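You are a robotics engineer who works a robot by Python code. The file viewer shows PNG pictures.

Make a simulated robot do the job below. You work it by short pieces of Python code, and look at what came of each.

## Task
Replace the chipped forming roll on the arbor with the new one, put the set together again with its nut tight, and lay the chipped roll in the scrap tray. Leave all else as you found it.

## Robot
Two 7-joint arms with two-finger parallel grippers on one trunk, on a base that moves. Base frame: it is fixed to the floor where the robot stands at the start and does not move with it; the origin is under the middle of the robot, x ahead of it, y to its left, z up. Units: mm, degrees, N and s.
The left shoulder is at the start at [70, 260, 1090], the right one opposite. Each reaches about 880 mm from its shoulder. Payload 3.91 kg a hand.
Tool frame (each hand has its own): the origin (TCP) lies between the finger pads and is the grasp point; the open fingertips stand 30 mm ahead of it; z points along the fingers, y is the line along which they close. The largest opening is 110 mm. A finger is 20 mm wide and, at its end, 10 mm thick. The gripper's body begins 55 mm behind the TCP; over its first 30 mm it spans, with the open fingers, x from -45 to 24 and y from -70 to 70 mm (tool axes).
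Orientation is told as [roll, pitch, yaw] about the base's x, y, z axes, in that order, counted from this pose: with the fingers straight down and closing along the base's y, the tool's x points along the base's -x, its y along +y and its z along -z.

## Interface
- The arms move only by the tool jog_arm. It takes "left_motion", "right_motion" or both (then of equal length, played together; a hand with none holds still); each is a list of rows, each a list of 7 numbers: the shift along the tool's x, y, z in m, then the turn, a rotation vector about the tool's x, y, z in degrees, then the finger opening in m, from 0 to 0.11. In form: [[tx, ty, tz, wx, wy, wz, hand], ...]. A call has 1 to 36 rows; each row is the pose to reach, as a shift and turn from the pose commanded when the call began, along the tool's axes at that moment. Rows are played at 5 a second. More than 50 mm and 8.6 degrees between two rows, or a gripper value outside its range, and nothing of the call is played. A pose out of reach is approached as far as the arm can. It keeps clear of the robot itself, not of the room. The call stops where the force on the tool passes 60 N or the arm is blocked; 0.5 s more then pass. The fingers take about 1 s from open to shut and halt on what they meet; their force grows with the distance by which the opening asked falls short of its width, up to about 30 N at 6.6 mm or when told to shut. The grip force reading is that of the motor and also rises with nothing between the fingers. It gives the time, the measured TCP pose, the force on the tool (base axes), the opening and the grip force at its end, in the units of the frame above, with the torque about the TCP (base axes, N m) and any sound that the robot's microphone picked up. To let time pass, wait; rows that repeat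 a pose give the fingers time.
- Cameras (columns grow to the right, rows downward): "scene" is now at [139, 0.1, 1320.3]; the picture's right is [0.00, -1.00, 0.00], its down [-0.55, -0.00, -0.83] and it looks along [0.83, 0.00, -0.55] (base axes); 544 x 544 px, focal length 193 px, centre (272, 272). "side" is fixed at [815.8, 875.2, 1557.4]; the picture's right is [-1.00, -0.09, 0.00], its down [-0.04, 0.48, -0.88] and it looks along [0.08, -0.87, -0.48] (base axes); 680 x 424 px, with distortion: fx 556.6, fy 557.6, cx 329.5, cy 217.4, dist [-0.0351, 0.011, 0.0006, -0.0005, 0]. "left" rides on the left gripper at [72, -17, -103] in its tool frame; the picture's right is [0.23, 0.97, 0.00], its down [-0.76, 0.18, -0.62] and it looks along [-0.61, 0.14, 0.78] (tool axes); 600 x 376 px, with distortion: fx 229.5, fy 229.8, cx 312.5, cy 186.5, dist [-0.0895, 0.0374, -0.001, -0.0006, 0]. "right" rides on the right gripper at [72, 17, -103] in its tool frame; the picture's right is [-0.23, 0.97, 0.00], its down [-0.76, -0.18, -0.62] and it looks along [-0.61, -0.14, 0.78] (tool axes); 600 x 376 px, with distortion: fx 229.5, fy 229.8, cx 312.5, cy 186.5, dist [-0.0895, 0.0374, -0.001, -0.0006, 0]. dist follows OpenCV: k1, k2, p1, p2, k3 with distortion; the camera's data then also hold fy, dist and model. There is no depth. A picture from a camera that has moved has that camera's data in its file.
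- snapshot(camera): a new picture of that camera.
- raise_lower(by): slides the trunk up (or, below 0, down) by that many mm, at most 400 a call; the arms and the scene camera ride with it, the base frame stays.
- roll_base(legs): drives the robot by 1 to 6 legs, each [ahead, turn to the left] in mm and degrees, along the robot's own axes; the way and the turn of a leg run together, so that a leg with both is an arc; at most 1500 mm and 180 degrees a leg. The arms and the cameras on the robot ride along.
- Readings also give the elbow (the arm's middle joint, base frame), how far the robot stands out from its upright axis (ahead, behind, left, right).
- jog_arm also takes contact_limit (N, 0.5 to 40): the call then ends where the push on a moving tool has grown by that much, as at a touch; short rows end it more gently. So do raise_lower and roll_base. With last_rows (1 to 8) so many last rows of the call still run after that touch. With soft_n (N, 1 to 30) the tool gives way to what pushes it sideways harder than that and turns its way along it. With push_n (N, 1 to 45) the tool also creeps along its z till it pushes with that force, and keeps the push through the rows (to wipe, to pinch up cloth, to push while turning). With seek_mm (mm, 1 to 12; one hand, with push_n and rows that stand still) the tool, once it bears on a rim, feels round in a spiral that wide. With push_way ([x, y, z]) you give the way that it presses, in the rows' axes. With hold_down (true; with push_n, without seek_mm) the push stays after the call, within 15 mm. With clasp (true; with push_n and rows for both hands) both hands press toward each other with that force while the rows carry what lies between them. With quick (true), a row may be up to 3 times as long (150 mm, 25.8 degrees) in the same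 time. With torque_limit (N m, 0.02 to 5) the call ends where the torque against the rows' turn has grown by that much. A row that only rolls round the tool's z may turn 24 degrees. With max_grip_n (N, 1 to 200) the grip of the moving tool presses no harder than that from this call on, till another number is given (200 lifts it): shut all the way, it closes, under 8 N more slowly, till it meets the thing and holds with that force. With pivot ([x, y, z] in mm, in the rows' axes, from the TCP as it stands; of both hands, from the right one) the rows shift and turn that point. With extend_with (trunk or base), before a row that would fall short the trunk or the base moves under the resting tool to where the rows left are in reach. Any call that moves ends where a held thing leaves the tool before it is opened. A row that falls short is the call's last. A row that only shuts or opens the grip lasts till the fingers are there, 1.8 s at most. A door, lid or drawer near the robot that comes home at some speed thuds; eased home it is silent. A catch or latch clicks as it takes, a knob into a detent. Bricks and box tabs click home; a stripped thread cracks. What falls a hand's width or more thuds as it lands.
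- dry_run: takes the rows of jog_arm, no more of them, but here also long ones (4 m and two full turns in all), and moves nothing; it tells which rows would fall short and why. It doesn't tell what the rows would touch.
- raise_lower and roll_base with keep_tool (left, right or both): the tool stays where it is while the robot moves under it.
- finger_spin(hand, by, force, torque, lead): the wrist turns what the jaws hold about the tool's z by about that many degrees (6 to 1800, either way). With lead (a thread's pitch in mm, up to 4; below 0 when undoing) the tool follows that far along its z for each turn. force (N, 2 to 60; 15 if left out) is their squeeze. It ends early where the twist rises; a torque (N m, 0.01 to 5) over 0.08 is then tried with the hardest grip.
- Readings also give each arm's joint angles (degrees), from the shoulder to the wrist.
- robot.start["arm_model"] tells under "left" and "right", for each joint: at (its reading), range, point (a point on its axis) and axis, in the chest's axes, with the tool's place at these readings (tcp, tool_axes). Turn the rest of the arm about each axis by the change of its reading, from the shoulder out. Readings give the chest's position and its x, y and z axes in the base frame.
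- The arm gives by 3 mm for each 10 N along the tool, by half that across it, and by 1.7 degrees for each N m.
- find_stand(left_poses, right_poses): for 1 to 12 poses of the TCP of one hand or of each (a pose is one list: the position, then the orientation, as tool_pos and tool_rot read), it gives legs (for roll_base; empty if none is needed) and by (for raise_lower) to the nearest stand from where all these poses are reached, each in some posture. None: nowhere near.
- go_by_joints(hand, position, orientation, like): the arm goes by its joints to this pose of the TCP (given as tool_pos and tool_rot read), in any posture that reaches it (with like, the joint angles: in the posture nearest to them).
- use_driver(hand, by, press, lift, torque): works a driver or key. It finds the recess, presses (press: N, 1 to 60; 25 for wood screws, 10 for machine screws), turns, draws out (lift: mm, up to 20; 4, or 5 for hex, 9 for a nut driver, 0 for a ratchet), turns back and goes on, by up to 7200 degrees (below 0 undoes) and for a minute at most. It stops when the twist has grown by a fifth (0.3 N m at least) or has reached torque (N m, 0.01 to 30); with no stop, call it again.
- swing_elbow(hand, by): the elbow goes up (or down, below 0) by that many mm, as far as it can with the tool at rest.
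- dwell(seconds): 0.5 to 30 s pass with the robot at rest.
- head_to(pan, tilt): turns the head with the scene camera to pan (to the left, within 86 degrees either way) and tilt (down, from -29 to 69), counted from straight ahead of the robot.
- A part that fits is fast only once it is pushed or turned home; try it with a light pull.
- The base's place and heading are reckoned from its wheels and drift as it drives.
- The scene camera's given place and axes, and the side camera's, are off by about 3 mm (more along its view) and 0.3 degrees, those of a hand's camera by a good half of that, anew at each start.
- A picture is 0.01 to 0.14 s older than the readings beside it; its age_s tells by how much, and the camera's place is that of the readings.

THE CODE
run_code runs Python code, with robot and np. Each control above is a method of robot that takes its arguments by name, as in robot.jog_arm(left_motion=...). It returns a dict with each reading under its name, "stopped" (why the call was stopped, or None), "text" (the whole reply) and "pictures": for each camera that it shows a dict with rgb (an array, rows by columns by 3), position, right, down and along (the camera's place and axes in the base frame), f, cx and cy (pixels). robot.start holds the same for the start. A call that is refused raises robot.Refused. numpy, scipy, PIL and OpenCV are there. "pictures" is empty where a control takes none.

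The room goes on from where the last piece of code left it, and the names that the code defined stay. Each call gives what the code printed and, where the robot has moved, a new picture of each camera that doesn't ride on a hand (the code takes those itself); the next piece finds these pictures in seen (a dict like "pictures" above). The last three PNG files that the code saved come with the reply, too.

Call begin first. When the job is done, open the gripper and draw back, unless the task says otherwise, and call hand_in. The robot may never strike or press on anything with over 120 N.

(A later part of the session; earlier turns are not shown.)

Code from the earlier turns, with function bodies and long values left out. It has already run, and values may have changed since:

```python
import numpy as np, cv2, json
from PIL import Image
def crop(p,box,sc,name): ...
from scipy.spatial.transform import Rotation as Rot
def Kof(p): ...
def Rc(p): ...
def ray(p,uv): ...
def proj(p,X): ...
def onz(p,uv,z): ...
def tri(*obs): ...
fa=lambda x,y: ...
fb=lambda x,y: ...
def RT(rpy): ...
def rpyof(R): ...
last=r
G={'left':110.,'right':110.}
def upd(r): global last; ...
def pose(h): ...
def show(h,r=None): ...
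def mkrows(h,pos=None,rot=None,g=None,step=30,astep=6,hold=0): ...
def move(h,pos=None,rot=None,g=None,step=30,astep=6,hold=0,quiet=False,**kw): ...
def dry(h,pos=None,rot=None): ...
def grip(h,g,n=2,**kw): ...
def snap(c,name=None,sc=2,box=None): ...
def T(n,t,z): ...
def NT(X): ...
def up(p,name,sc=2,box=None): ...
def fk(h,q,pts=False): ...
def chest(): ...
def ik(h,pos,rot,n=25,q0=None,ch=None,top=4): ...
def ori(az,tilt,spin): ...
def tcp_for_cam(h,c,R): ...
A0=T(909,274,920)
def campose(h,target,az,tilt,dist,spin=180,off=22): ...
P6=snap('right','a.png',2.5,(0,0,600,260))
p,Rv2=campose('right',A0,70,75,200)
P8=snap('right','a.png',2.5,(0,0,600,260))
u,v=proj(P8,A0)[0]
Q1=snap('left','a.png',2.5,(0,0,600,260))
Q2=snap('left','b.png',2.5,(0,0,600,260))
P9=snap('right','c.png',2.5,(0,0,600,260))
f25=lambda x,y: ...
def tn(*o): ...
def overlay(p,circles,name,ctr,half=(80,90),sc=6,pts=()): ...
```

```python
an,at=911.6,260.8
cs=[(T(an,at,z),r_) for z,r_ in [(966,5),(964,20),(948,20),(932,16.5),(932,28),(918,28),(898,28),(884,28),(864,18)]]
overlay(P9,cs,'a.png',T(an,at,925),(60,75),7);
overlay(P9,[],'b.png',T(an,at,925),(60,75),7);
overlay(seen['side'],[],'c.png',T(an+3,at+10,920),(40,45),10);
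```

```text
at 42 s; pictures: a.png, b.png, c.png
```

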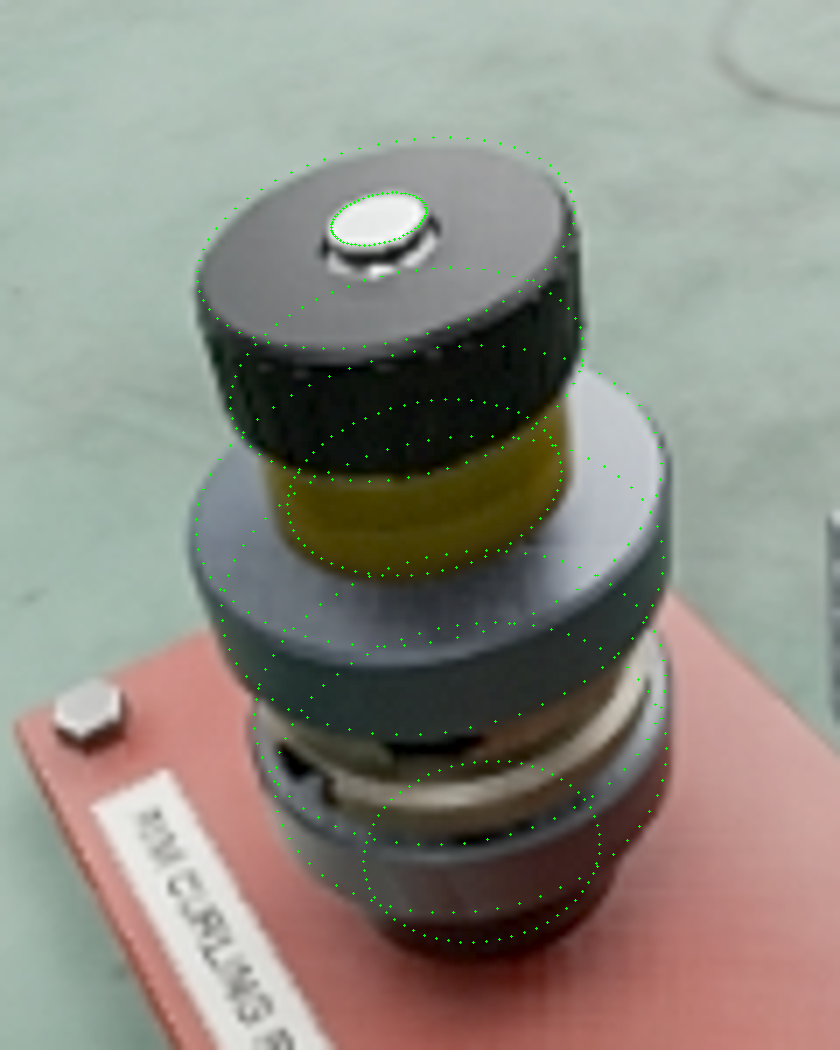

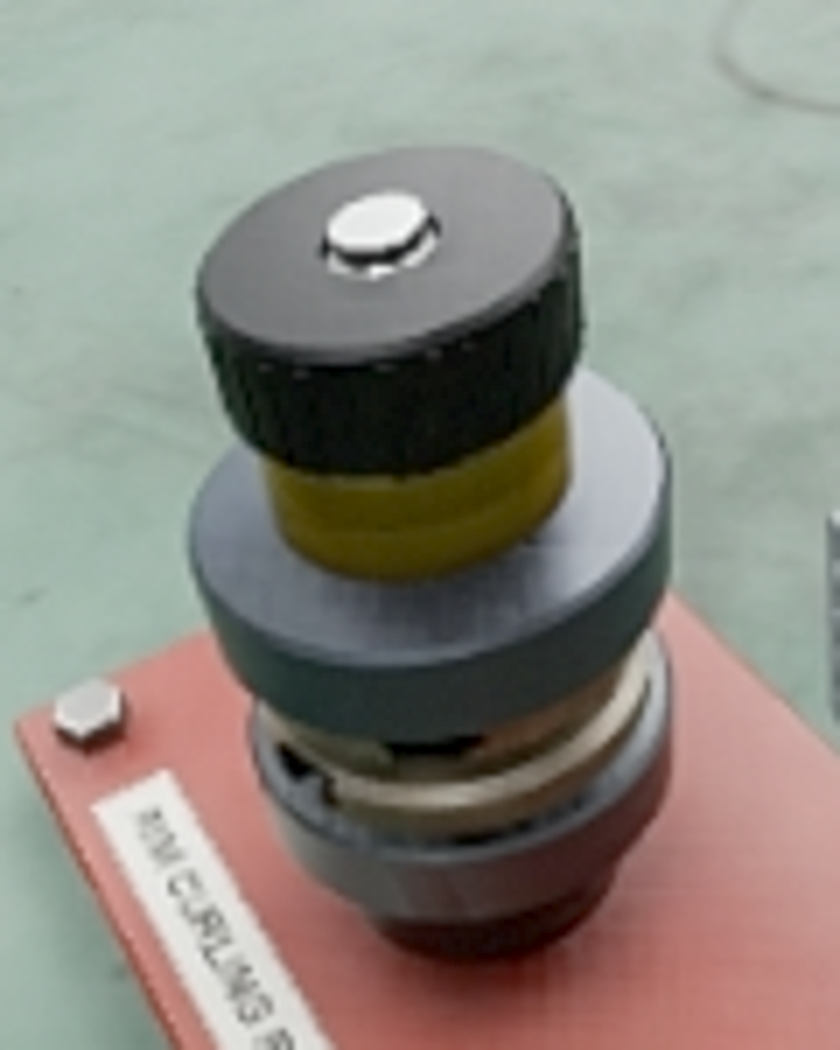

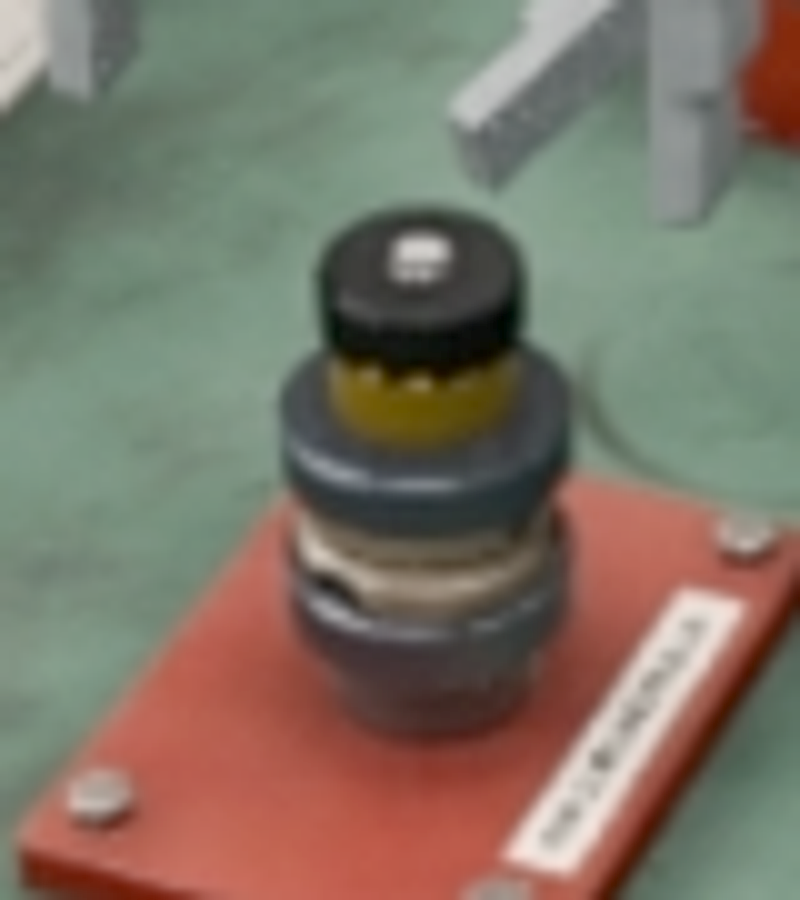

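```python
move('right',T(845,135,965),Rv2,step=20)
move('left',T(an,at,1030),ori(0,0,180),astep=8,g=0,hold=3)
move('left',T(an,at,1004),ori(0,0,180),step=10,hold=2)
move('left',T(an,at,988),ori(0,0,180),step=1,contact_limit=3)
print(NT(pose('left')[0]))
P=snap('right');overlay(P,[],'a.png',T(an,at,950),(60,60),7);
move('left',T(an,at,1020),ori(0,0,180),step=10,hold=1)
```

```text
right t 43.5 pos [847.3, -106.1, 965.1] rot [0.3, 75.4, -126.1] F [0.1, 0.0, -0.3] T [-0.04, 0.02, 0.01] w 110.1 gf 0.0 J [82.2, 56.2, -123.6, 124.7, 16.0, 0.3, -116.4] stop None
   > right joints allow a turn about the tool's z of: [290.0, -50.0]
left t 46.5 pos [949.9, -2.8, 1031.7] rot [-0.1, -0.3, 163.8] F [-0.1, -0.2, -0.9] T [0.02, 0.04, 0.01] w 0.0 gf 22.0 J [115.0, -4.1, -114.0, 84.3, -66.7, 27.7, -1.5] stop None
   > left joints allow a turn about the tool's z of: [190.0, -180.0]
left t 47.6 pos [947.5, -5.0, 1003.8] rot [0.0, 0.1, 163.7] F [0.4, 0.3, 0.4] T [0.0, 0.03, -0.01] w 0.0 gf 22.8 J [112.2, -4.3, -114.7, 85.2, -65.4, 24.0, -0.3] stop None
   > left joints allow a turn about the tool's z of: [190.0, -180.0]
left t 50.3 pos [948.5, -3.9, 996.7] rot [0.0, 0.1, 163.7] F [-0.5, 0.8, 0.6] T [0.0, 0.0, -0.01] w 0.0 gf 22.1 J [111.3, -4.4, -115.0, 85.2, -65.1, 23.1, -0.3] stop stopped in row 11 (left hand): the force on the tool changed by as much as was asked; the commanded pose now lies on the row's line, as far along as the tool got
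   > left joints allow a turn about the tool's z of: [190.0, -180.0]
   > stopped in row 11 (left hand): the force on the tool changed by as much as was asked; the commanded pose now lies on the row's line, as far along as the tool got
[911.93 260.88 996.7 ]
left t 51.4 pos [946.2, -3.5, 1019.6] rot [0.0, 0.1, 163.7] F [-0.2, 0.2, -0.1] T [-0.03, 0.01, -0.01] w 0.0 gf 22.7 J [113.6, -3.9, -113.6, 85.4, -66.5, 25.2, -0.5] stop None
   > left joints allow a turn about the tool's z of: [190.0, -180.0]
at 51 s; pictures: scene, side, a.png
```

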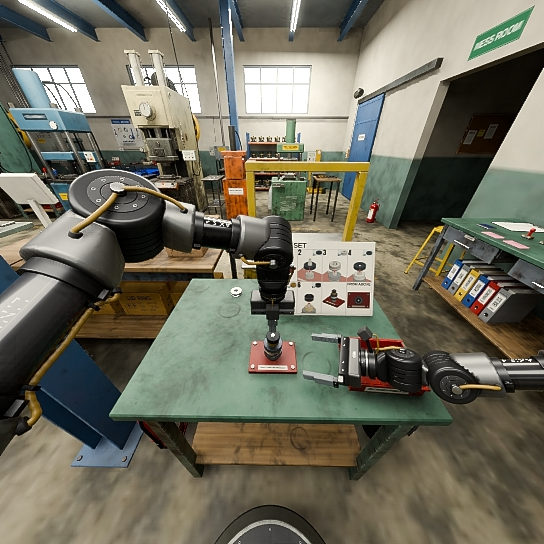

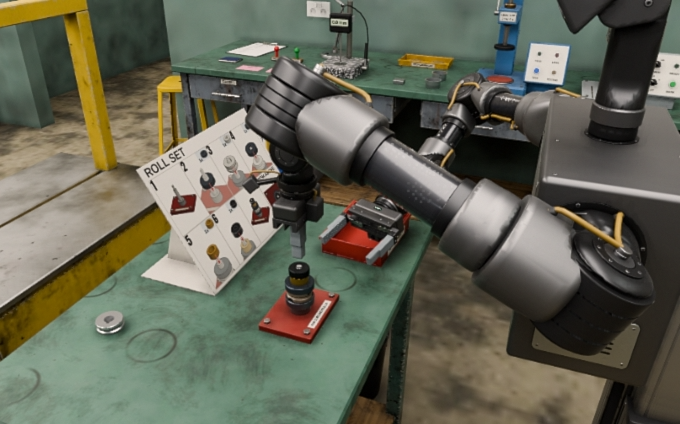

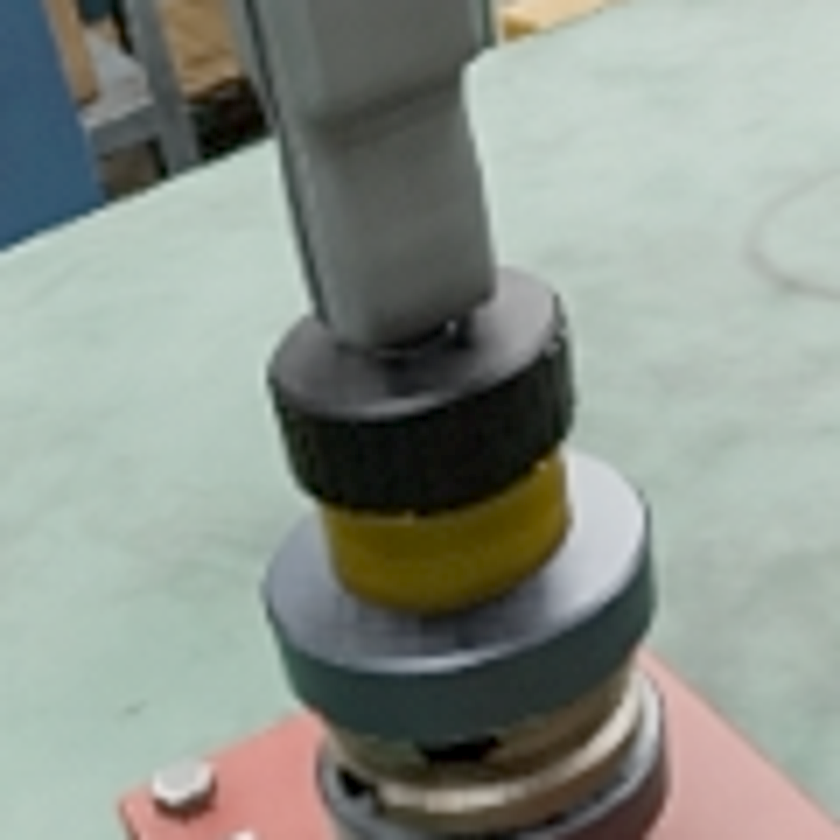

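```python
def fine(h,pos,R,tol=0.3,n=4,g=None):
    for i in range(n):
        p0,Ra=pose(h)
        e=np.linalg.norm(p0-pos);ea=np.linalg.norm(Rot.from_matrix(Ra.T@R).as_rotvec(degrees=True))
        if e<tol and ea<0.2: break
        move(h,pos,R,g=g,hold=1,quiet=True)
    p0,Ra=pose(h);print('fine',i,NT(p0),last[h+'_tool_rot'])
def force(h,sec=1):
    r=upd(robot.dwell(seconds=sec));F=NT(r[h+'_ft_force']);Tq=NT(r[h+'_ft_torque'])
    print('  at',NT(r[h+'_tool_pos']),r[h+'_tool_rot'],'F(n,t,z)',F,'T',Tq,'w',r[h+'_gripper_width'],'gf',r[h+'_grip_force']);return F
D180=ori(0,0,180);D90=ori(0,0,90)
grip('left',64)
move('left',T(an,at,979),D180,step=10,hold=1,contact_limit=6)
fine('left',T(an,at,979),D180)
force('left')
grip('left',0,max_grip_n=12)
force('left')
P=snap('right');overlay(P,[],'a.png',T(an,at,950),(60,60),7);
```

```text
left t 52.6 pos [946.9, -3.8, 1020.1] rot [0.0, 0.1, 163.7] F [-0.1, -0.8, 0.7] T [0.0, 0.02, 0.01] w 64.2 gf 0.1 J [113.7, -4.0, -113.6, 85.4, -66.6, 25.3, -0.4] stop None
   > left joints allow a turn about the tool's z of: [190.0, -180.0]
left t 54.7 pos [947.5, -4.6, 976.9] rot [-0.1, 0.1, 163.7] F [-0.3, -0.3, 0.0] T [-0.03, 0.01, 0.0] w 64.2 gf 0.1 J [109.1, -4.5, -115.5, 84.7, -64.8, 21.2, -0.5] stop None
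   > left joints allow a turn about the tool's z of: [190.0, -180.0]
fine 3 [912.85 259.48 981.1 ] [0.5, -0.4, 163.7]
  at [912.88 259.38 981.1 ] [0.5, -0.4, 163.7] F(n,t,z) [0.48 0.87 0.2 ] T [ 0.03 -0.01  0.02] w 64.2 gf 0.0
left t 59.9 pos [948.4, -4.9, 979.8] rot [0.5, -0.4, 163.7] F [-1.2, -2.6, 0.6] T [-0.09, 0.09, 0.01] w 39.8 gf 11.9 J [109.0, -4.4, -115.2, 84.2, -64.7, 21.9, -1.1] stop None
   > left joints allow a turn about the tool's z of: [190.0, -180.0]
  at [912.11 259.89 979.8 ] [0.5, -0.4, 163.7] F(n,t,z) [ 0.33 -2.92  0.1 ] T [ 0.03 -0.04 -0.06] w 39.7 gf 11.8
at 61 s; pictures: scene, side, a.png
```

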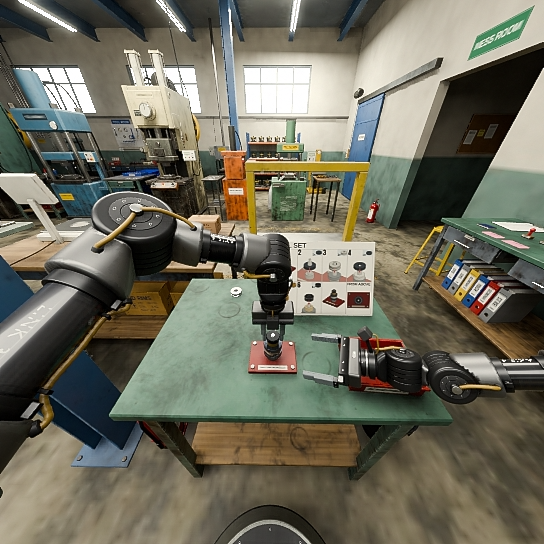

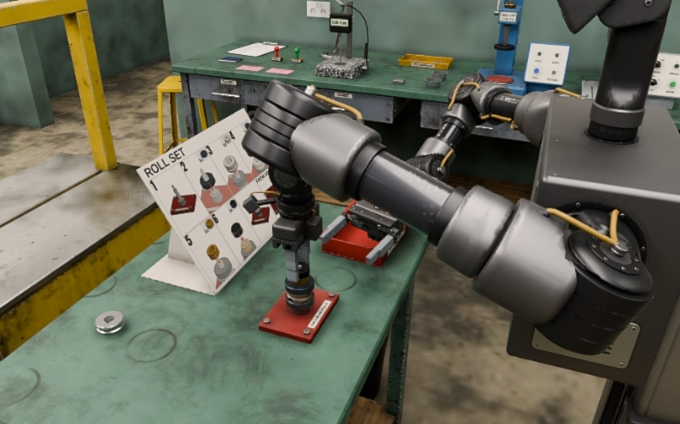

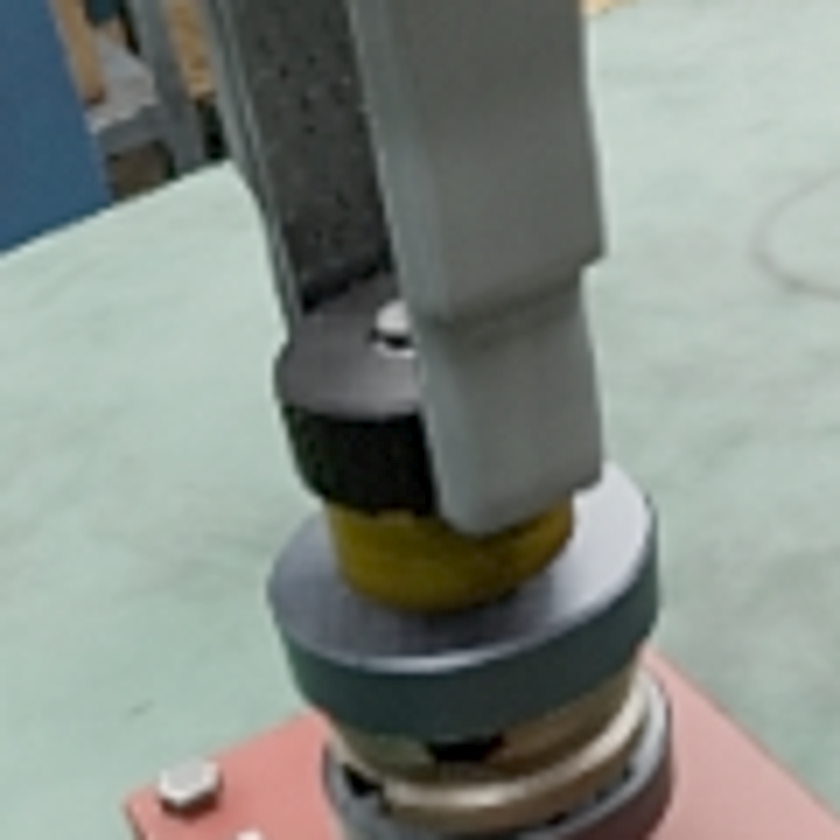

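```python
CMD={}
def sync(h): CMD[h]=pose(h)
def mkrows(h,pos=None,rot=None,g=None,step=30,astep=6,hold=0):
    p0,Ra=CMD[h]
    p1=p0 if pos is None else np.array(pos,float)
    Rb=Ra if rot is None else (np.array(rot) if np.shape(rot)==(3,3) else RT(rot))
    d=Ra.T@(p1-p0); w=Rot.from_matrix(Ra.T@Rb).as_rotvec(degrees=True)
    n=int(max(1,np.ceil(np.linalg.norm(d)/step-1e-6),np.ceil(np.linalg.norm(w)/astep-1e-6)))
    gg=G[h] if g is None else g
    rows=[list(d*(i/n)/1000)+list(w*i/n)+[gg/1000] for i in range(1,n+1)]
    mkrows.target=(p1,Rb)
    return [[float(x) for x in q] for q in rows+[rows[-1]]*hold]
def show(h,r=None):
    r=r or last
    print(h,'t',r['clock'],'NT',NT(r[h+'_tool_pos']).round(1),'rot',r[h+'_tool_rot'],'F',NT(r[h+'_ft_force']).round(1),'T',NT(r[h+'_ft_torque']),'w',r[h+'_gripper_width'],'gf',r[h+'_grip_force'],'J7',r[h+'_joint angles'][6],'STOP' if r['stopped'] else '')
    std=('clock','left_','right_','trunk travel','robot x','stands out','chest ','head pan','left joints allow','right joints allow')
    for l in r['text'].split('\n'):
        if not l.startswith(std): print('   >',l)
def move(h,pos=None,rot=None,g=None,step=30,astep=6,hold=0,quiet=False,**kw):
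    rows=mkrows(h,pos,rot,g,step,astep,hold);tg=mkrows.target;p0,Ra=CMD[h]
    r=upd(robot.jog_arm(**{h+'_motion':rows},**kw))
    if g is not None: G[h]=g
    if r['stopped'] or 'out of reach' in r['text']:
        pm,Rm=pose(h);d=tg[0]-p0
        if 'lies on the row' in r['text'] and np.linalg.norm(d)>.5:
            f=np.clip((pm-p0)@d/(d@d),0,1)
            CMD[h]=(p0+f*d,Ra@Rot.from_rotvec(f*Rot.from_matrix(Ra.T@tg[1]).as_rotvec()).as_matrix())
        else: sync(h)
    elif any(k in kw for k in('push_n','soft_n','seek_mm')): sync(h)
    else: CMD[h]=tg
    if not quiet or r['stopped']: show(h)
    return r
grip('left',56,n=3)
for i in range(3): grip('left',56,n=4)
```

```text
left t 62.1 NT [912.2 260.6 978.6] rot [0.4, -0.4, 164.1] F [-0.1  0.1  0.4] T [ 0.02 -0.04  0.05] w 55.7 gf 0.0 J7 -0.8 
left t 63.0 NT [912.2 260.4 978.6] rot [0.4, -0.4, 164.1] F [ 0.7  0.3 -0.1] T [-0.01  0.03  0.  ] w 55.7 gf 0.0 J7 -0.8 
left t 63.9 NT [912.2 260.4 978.6] rot [0.4, -0.4, 164.1] F [-0.3 -1.  -0.2] T [-0.02 -0.02 -0.04] w 55.7 gf 0.0 J7 -0.8 
left t 64.8 NT [912.2 260.4 978.6] rot [0.4, -0.4, 164.1] F [-0.1  0.4 -0.4] T [ 0.01 -0.02 -0.01] w 55.7 gf 0.1 J7 -0.8
at 65 s; pictures: scene, side
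```

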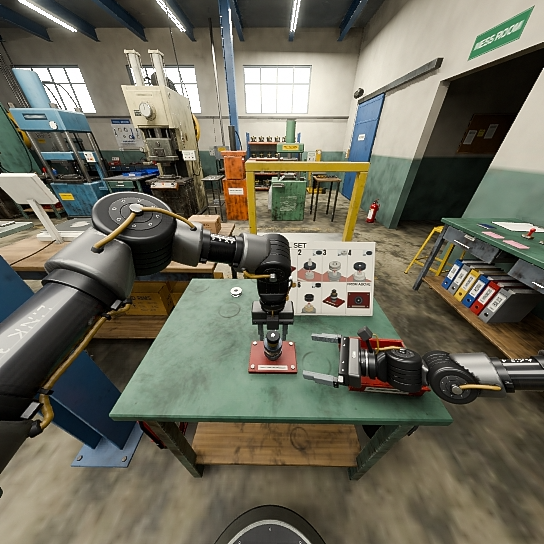

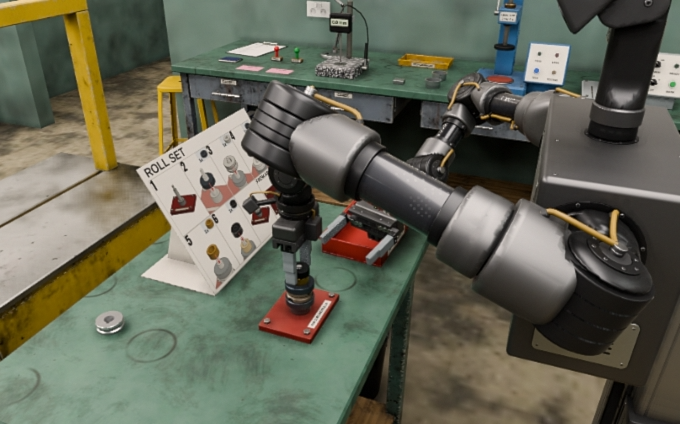

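```python
sync('left');sync('right')
res=[]
for sp in (180,90,270):
    R=ori(0,0,sp)
    if sp==270: move('left',T(an,at,979),D180,g=60,astep=8,quiet=True)
    move('left',T(an,at,979),R,g=60,astep=8,hold=8)
    grip('left',0,n=6,max_grip_n=25)
    force('left')
    grip('left',60,n=4)
```

```text
left t 66.7 NT [912.  260.9 979.3] rot [-0.1, 0.1, 163.4] F [0.1 0.3 0.7] T [ 0.02 -0.03  0.01] w 59.5 gf 0.1 J7 -0.8 
left t 68.9 NT [910.6 259.3 981.5] rot [0.0, 0.1, 163.3] F [ 0.3 -3.6  0.9] T [-0.2   0.06  0.  ] w 39.4 gf 23.2 J7 -1.0 
  at [910.63 259.25 981.5 ] [0.1, 0.0, 163.2] F(n,t,z) [ 0.65 -3.66  1.8 ] T [-0.27  0.02  0.01] w 39.4 gf 22.7
left t 71.3 NT [911.8 259.5 980.1] rot [-0.1, 0.0, 163.7] F [ 0.8 -0.6  1.1] T [ 0.02 -0.02  0.01] w 59.3 gf 0.0 J7 -0.8 
left t 75.4 NT [911.8 259.2 980.1] rot [-0.2, -0.3, 73.9] F [ 0.1  0.  -0.9] T [ 0.02 -0.   -0.06] w 59.3 gf 0.1 J7 -83.8 
left t 77.6 NT [911.2 260.6 979.1] rot [-0.1, -0.3, 73.9] F [ 0.6 -0.  -0.4] T [ 0.01  0.25 -0.02] w 39.3 gf 23.2 J7 -83.7 
  at [911.19 260.56 979.1 ] [-0.1, -0.3, 73.9] F(n,t,z) [ 0.02 -0.41 -0.2 ] T [-0.    0.11  0.04] w 39.3 gf 22.6
left t 79.8 NT [911.  261.6 979.8] rot [-0.1, -0.3, 73.9] F [ 0.2  0.7 -0.9] T [-0.03 -0.02 -0.02] w 59.5 gf 0.1 J7 -83.8 
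left t 86.7 NT [912.7 260.2 979.1] rot [0.0, 0.1, -106.4] F [0.4 0.2 0.5] T [0.01 0.   0.  ] w 59.5 gf 0.0 J7 87.5 
left t 88.9 NT [910.9 260.8 979.6] rot [0.0, 0.2, -106.5] F [-3.3  0.3 -0.1] T [-0.02  0.05  0.08] w 39.5 gf 22.8 J7 87.5 
  at [910.91 260.79 979.6 ] [0.1, 0.2, -106.5] F(n,t,z) [-3.1  -0.07  0.7 ] T [0.12 0.22 0.04] w 39.5 gf 23.3
left t 91.3 NT [912.3 261.2 979.7] rot [0.1, 0.2, -106.5] F [0.1 0.2 0.5] T [-0.   -0.02 -0.01] w 59.4 gf 0.1 J7 87.4
at 91 s; pictures: scene, side
```

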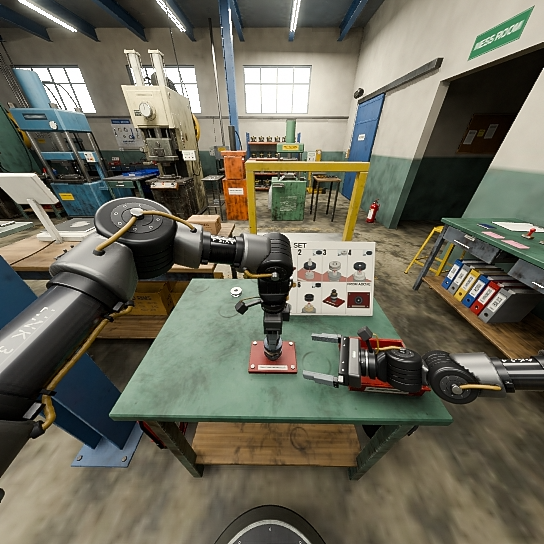

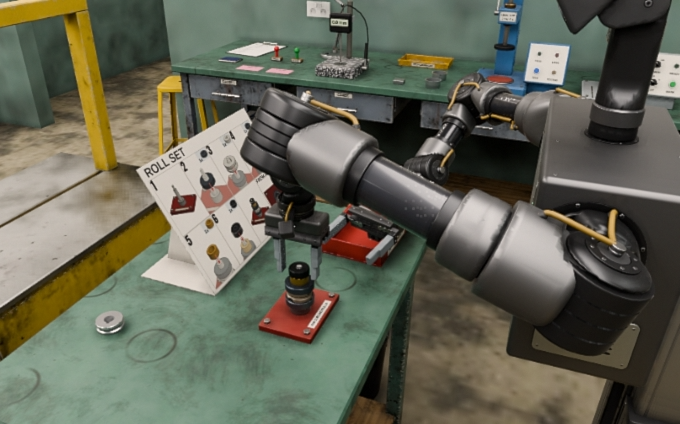

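```python
an,at=911.3,260.0
move('left',T(an,at,978.5),ori(0,0,150),g=60,astep=8,hold=4)
grip('left',0,n=5,max_grip_n=200)
force('left')
for k in range(1,9):
    move('left',None,ori(0,0,150+1.0*k),hold=2)
```

```text
left t 95.2 NT [912.4 259.8 979.9] rot [-0.3, 0.0, 133.5] F [0.  0.  0.8] T [ 0.03 -0.    0.01] w 59.4 gf 0.0 J7 -24.9 
left t 96.8 NT [912.2 259.2 979.1] rot [-0.2, 0.0, 133.4] F [-0.1 -3.8  0. ] T [-0.25 -0.08  0.04] w 39.5 gf 29.5 J7 -24.9 
  at [912.21 259.19 979.1 ] [-0.1, 0.1, 133.5] F(n,t,z) [-0.42 -4.29 -0.3 ] T [-0.06 -0.13 -0.03] w 39.5 gf 30.2
left t 98.5 NT [912.2 259.3 979.1] rot [-0.1, 0.1, 134.2] F [-0.3 -4.3 -0.8] T [ 0.08 -0.06 -0.17] w 39.5 gf 30.4 J7 -24.1 
left t 99.2 NT [912.2 259.3 979.1] rot [0.0, 0.2, 135.2] F [ 0.2 -4.5  0.7] T [ 0.02 -0.02 -0.15] w 39.5 gf 30.0 J7 -23.3 
left t 99.9 NT [912.2 259.3 979.1] rot [0.0, 0.2, 136.2] F [ 2.5 -3.9 -0.1] T [-0.27  0.12 -0.17] w 39.5 gf 30.3 J7 -22.3 
left t 100.6 NT [912.2 259.4 979.1] rot [0.2, 0.2, 137.1] F [-0.9 -5.1 -0.1] T [ 0.26 -0.27 -0.08] w 39.5 gf 30.0 J7 -21.5 
left t 101.3 NT [912.2 259.4 979.1] rot [0.1, 0.1, 138.2] F [ 0.7 -5.7  0. ] T [ 0.27 -0.18 -0.05] w 39.5 gf 29.6 J7 -20.6 
left t 102.0 NT [912.2 259.4 979.1] rot [0.0, 0.0, 139.2] F [ 1.3 -3.5  0.3] T [ 0.03  0.09 -0.04] w 39.5 gf 29.7 J7 -19.7 
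left t 102.7 NT [912.2 259.4 979.1] rot [0.1, 0.1, 140.3] F [-0.5 -4.2 -0.1] T [ 0.02 -0.19 -0.11] w 39.5 gf 30.3 J7 -18.8 
left t 103.4 NT [912.2 259.4 979.1] rot [0.1, 0.2, 141.4] F [ 0.6 -3.9 -0.7] T [ 0.06  0.09 -0.03] w 39.5 gf 29.6 J7 -17.8
at 103 s; pictures: scene, side
```

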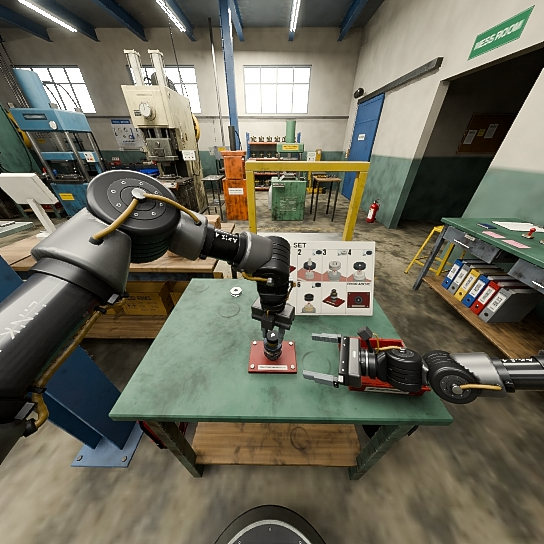

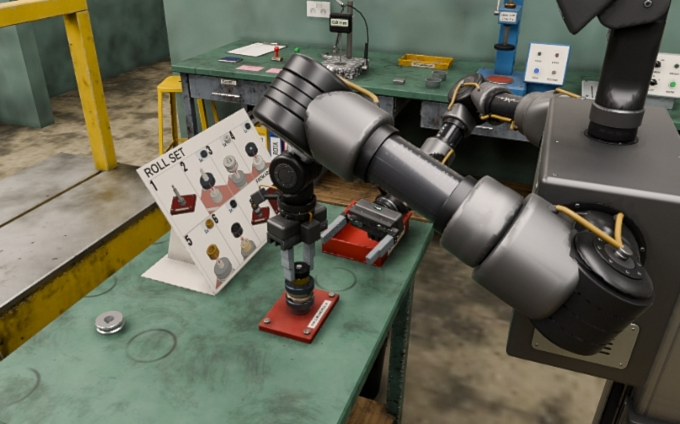

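```python
at=259.4
move('left',T(an,at,978.5),None,hold=3)
force('left')
Pa=snap('right')
r=upd(robot.finger_spin(hand='left',by=-720,force=15,lead=-1.75));show('left')
Pb=snap('right')
a,_=overlay(Pa,[],None,T(an,at,950),(45,50),7);b,_=overlay(Pb,[],None,T(an,at,950),(45,50),7)
Image.fromarray(np.hstack([a,b])).save('a.png')
```

```text
left t 104.3 NT [912.2 259.4 979.1] rot [0.1, 0.2, 141.5] F [-0.3 -3.3 -0.5] T [ 0.07  0.1  -0.02] w 39.5 gf 30.0 J7 -17.7 
  at [912.15 259.38 979.1 ] [0.1, 0.2, 141.5] F(n,t,z) [-1.03 -2.17  0.2 ] T [-0.37  0.13 -0.07] w 39.5 gf 29.9
left t 153.2 NT [910.9 258.6 981.9] rot [-0.2, 0.0, -38.2] F [ 0.4 -0.7 -1.1] T [ 0.01 -0.04 -0.02] w 60.9 gf 0.2 J7 150.0 
   > fingers rolled: -720.0
   > strokes: 5
at 153 s; pictures: scene, side, a.png
```

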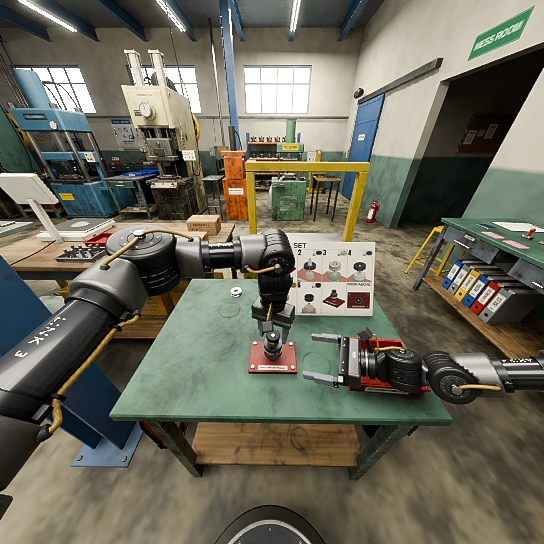

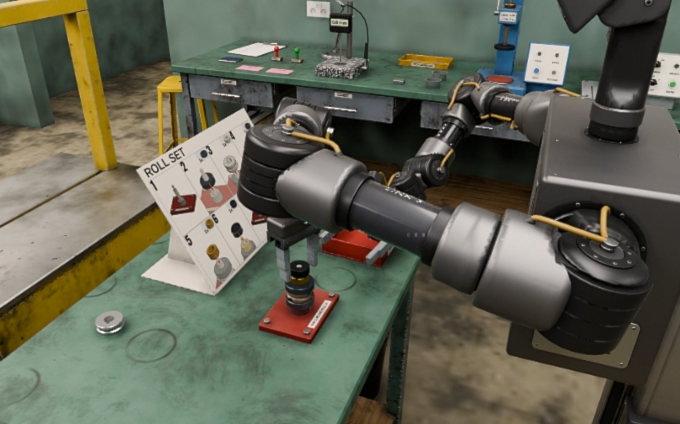

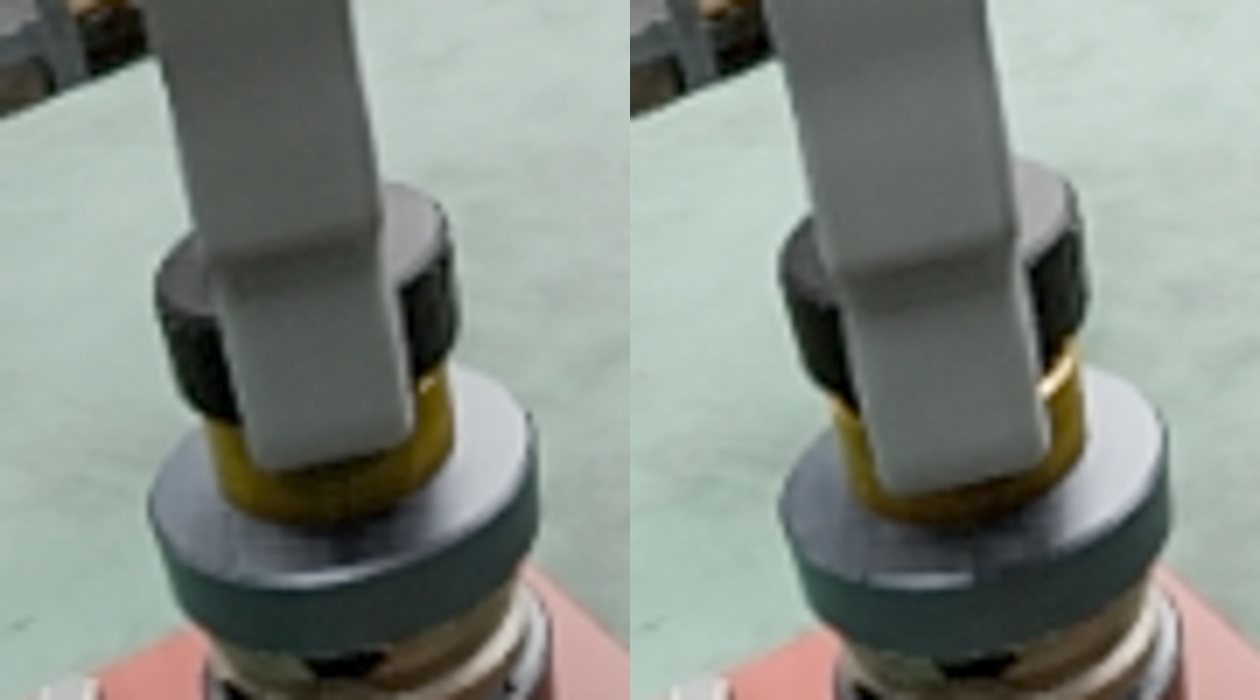

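```python
print(NT(last['left_elbow']),last['left_joint angles'])
r=upd(robot.finger_spin(hand='left',by=-1800,force=15,lead=-1.75));show('left')
print(NT(last['left_elbow']),last['left_joint angles'])
Pb=snap('right');overlay(Pb,[],'a.png',T(an,at,955),(55,55),7);
```

```text
[ 829.08  479.03 1269.5 ] [99.5, -2.4, -98.2, 79.8, -83.1, 11.1, 150.0]
left t 225.0 NT [910.  260.  986.5] rot [0.3, -0.1, -37.8] F [-0.5 -0.1 -0.6] T [0.01 0.01 0.  ] w 60.9 gf 0.2 J7 151.4 
   > fingers rolled: -900.0
   > strokes: 6
[ 826.39  480.02 1280.8 ] [101.1, -2.6, -100.0, 80.8, -81.6, 12.2, 151.4]
at 225 s; pictures: scene, side, a.png
```

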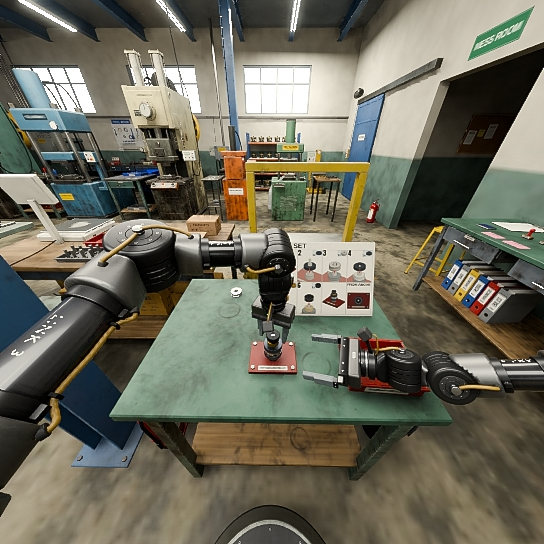

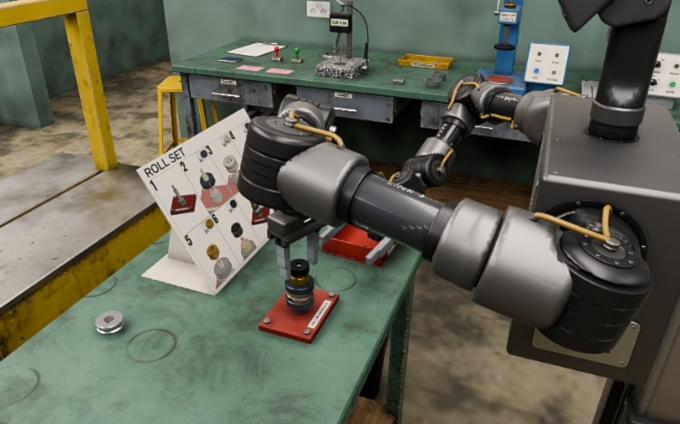

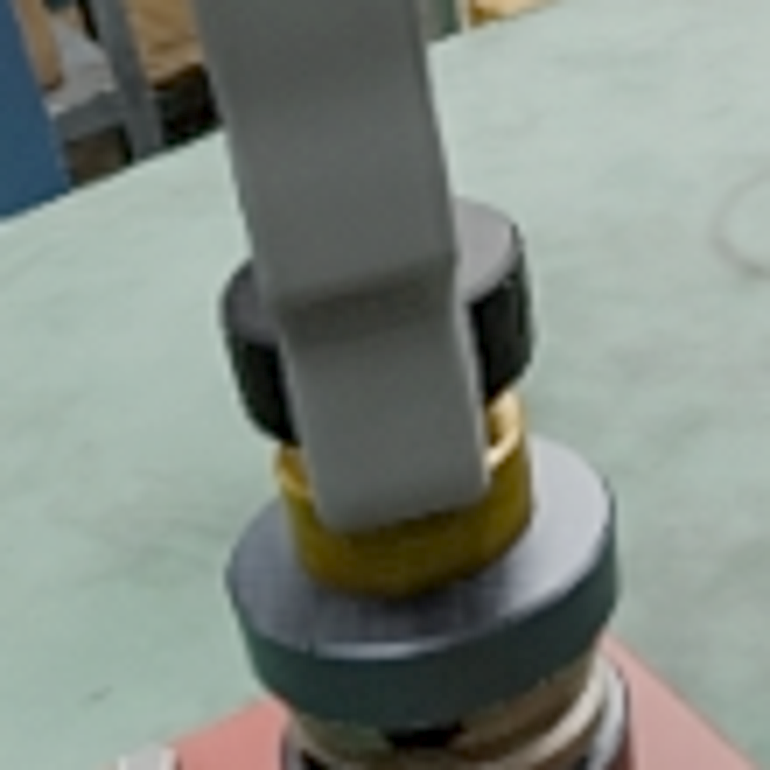

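```python
tot=-1620
for k in range(2):
    r=upd(robot.finger_spin(hand='left',by=-1800,force=15,lead=-1.75));show('left')
    tot+=r['fingers rolled'];print(tot)
    if r['stopped'] or r['left_gripper_width']<45: break
Pb=snap('right');overlay(Pb,[],'a.png',T(an,at,955),(55,55),7);
```

```text
left t 255.4 NT [910.4 259.7 991.6] rot [0.2, 0.4, -37.8] F [ 0.3 -0.3 -2.9] T [-0.02  0.04 -0.04] w 39.5 gf 14.6 J7 152.3 STOP
   > fingers rolled: -360.0
   > strokes: 3
   > stopped: it has come off its thread and is still held
-1980.0
at 255 s; pictures: scene, side, a.png
```

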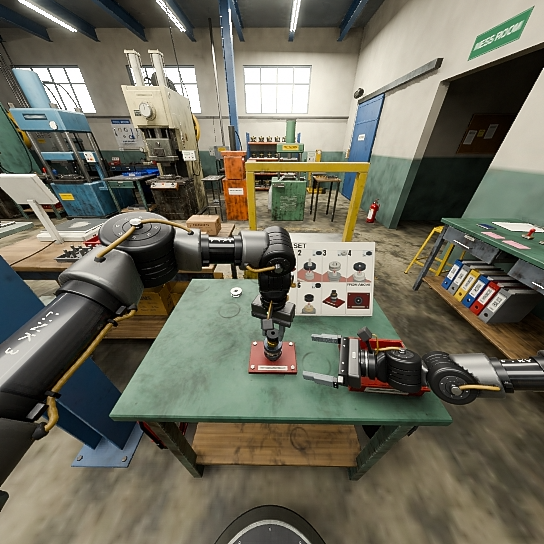

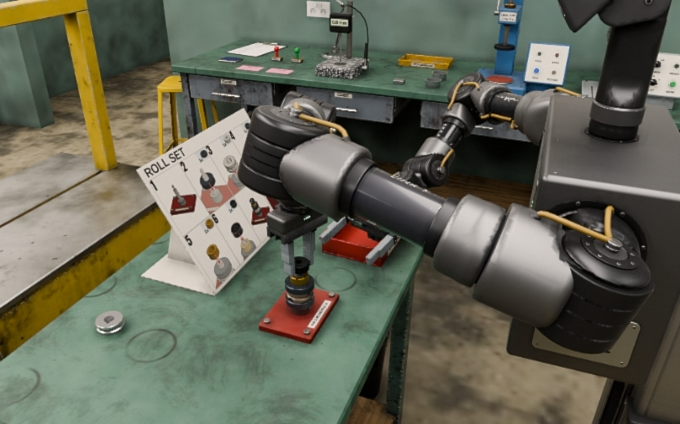

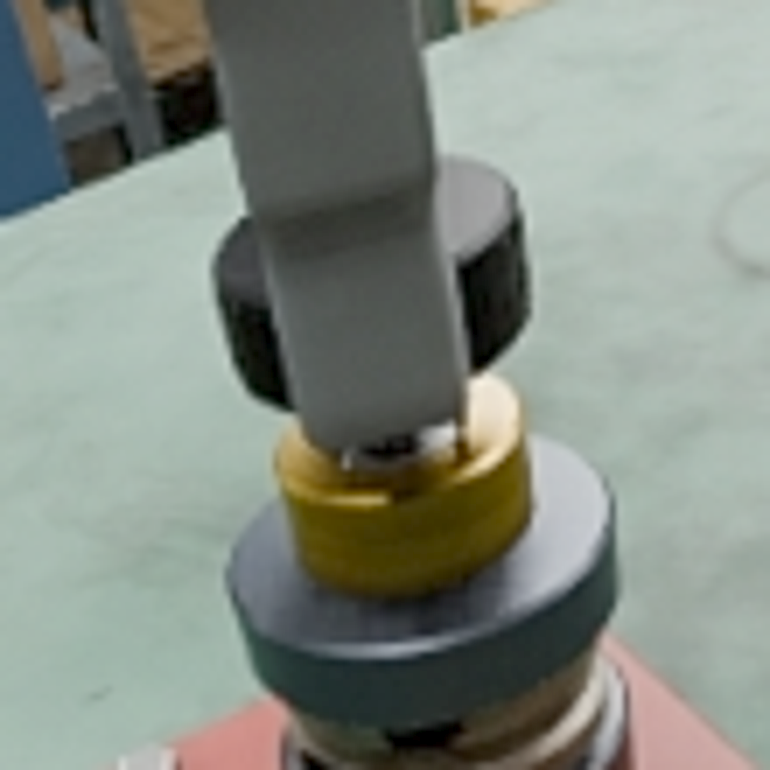

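```python
CMD['left']=(T(an,at,991.3),ori(0,0,338));G['left']=0
move('left',T(an,at,1003),None,step=2,contact_limit=6,max_grip_n=25)
force('left')
if not last['stopped']:
    move('left',T(an,at,1030),None,step=6,hold=2,contact_limit=6)
    force('left')
Pb=snap('right');overlay(Pb,[],'a.png',T(an,at,965),(55,65),7);
Qn=snap('left','b.png',2.5,(0,0,600,260))
```

```text
left t 257.3 NT [ 910.8  259.1 1004.3] rot [0.2, 0.4, -37.8] F [ 0.6  0.7 -1.1] T [-0.02  0.   -0.01] w 39.2 gf 23.2 J7 154.7 
  at [ 910.78  259.09 1004.2 ] [0.2, 0.4, -37.8] F(n,t,z) [ 0.41  0.02 -1.3 ] T [ 0.01  0.03 -0.02] w 39.2 gf 23.9
left t 260.0 NT [ 910.5  259.  1031.4] rot [0.1, 0.4, -37.8] F [ 1.4 -0.1 -0.4] T [0.01 0.01 0.02] w 39.2 gf 23.6 J7 155.4 
  at [ 910.33  258.85 1031.5 ] [0.3, 0.4, -37.8] F(n,t,z) [ 0.23  0.28 -1.9 ] T [ 0.02 -0.02  0.  ] w 39.2 gf 23.2
at 261 s; pictures: scene, side, a.png, b.png
```

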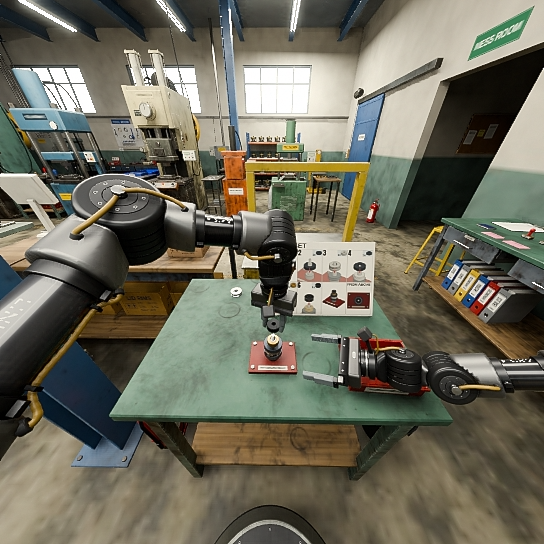

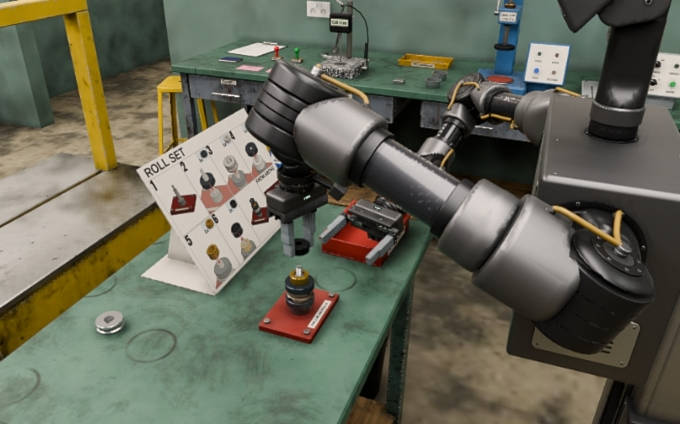

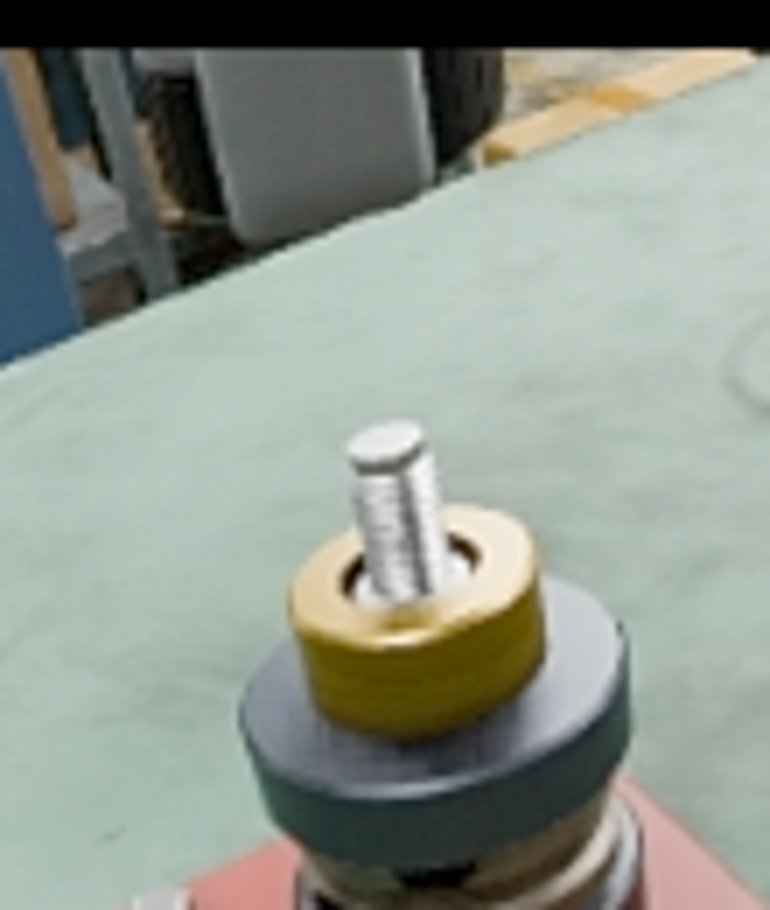

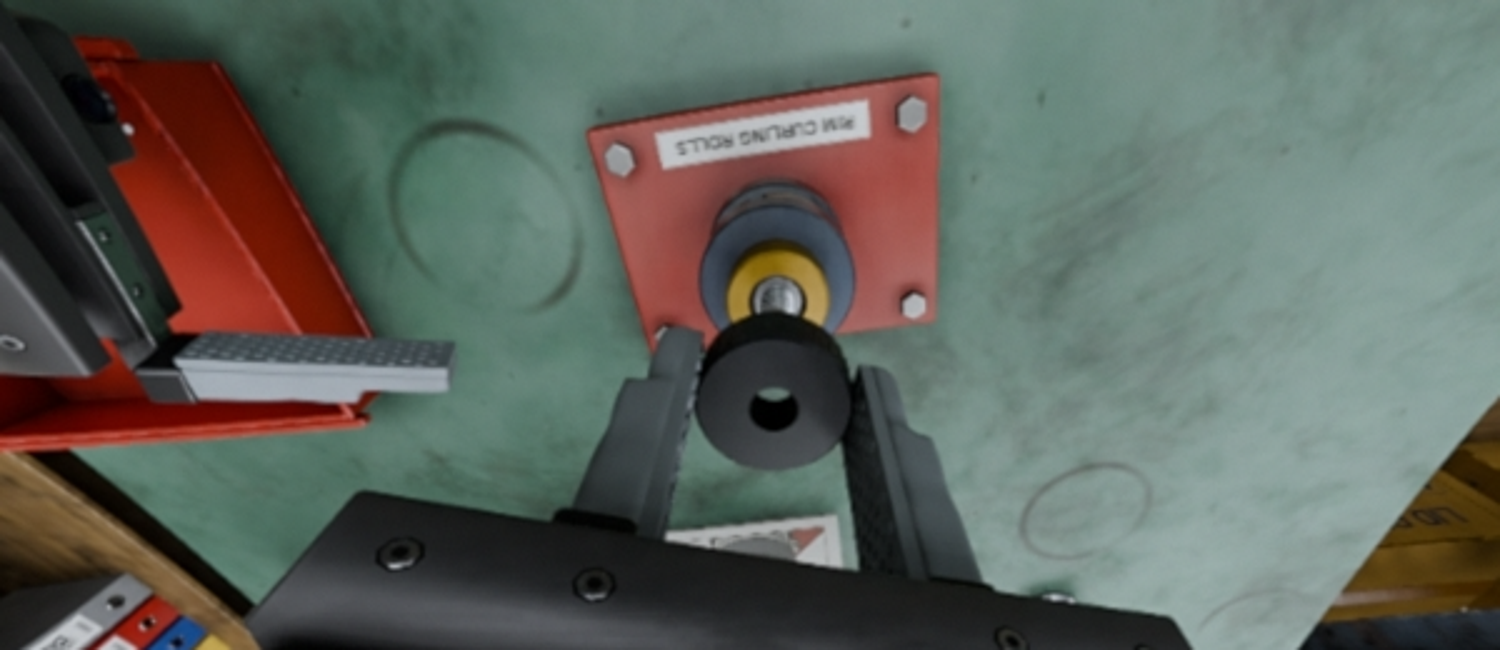

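```python
NUT=(810,450)
move('left',T(860,400,1030),ori(0,0,260),astep=8,quiet=True)
move('left',T(*NUT,960),D180,astep=8,quiet=True)
move('left',T(*NUT,892),D180,step=15,hold=4)
move('left',T(*NUT,872),D180,step=1,contact_limit=4)
force('left')
Qn2=snap('left','b.png',2.5,(0,0,600,260))
```

```text
left t 267.9 NT [807.3 450.9 894.8] rot [-0.4, -0.2, 164.0] F [-0.3  0.  -0.6] T [-0.02  0.03 -0.02] w 39.2 gf 23.7 J7 6.2 
left t 271.4 NT [808.2 449.5 882.5] rot [-0.4, -0.2, 164.0] F [ 0.3  0.8 -0.8] T [-0.02 -0.04  0.  ] w 39.2 gf 23.6 J7 5.3 STOP
   > stopped in row 15 (left hand): the force on the tool changed by as much as was asked; the commanded pose now lies on the row's line, as far along as the tool got
  at [808.18 449.52 882.5 ] [-0.4, -0.2, 164.0] F(n,t,z) [-0.22  0.04 -0.1 ] T [ 0.01 -0.05  0.02] w 39.2 gf 23.1
at 272 s; pictures: scene, side, b.png
```

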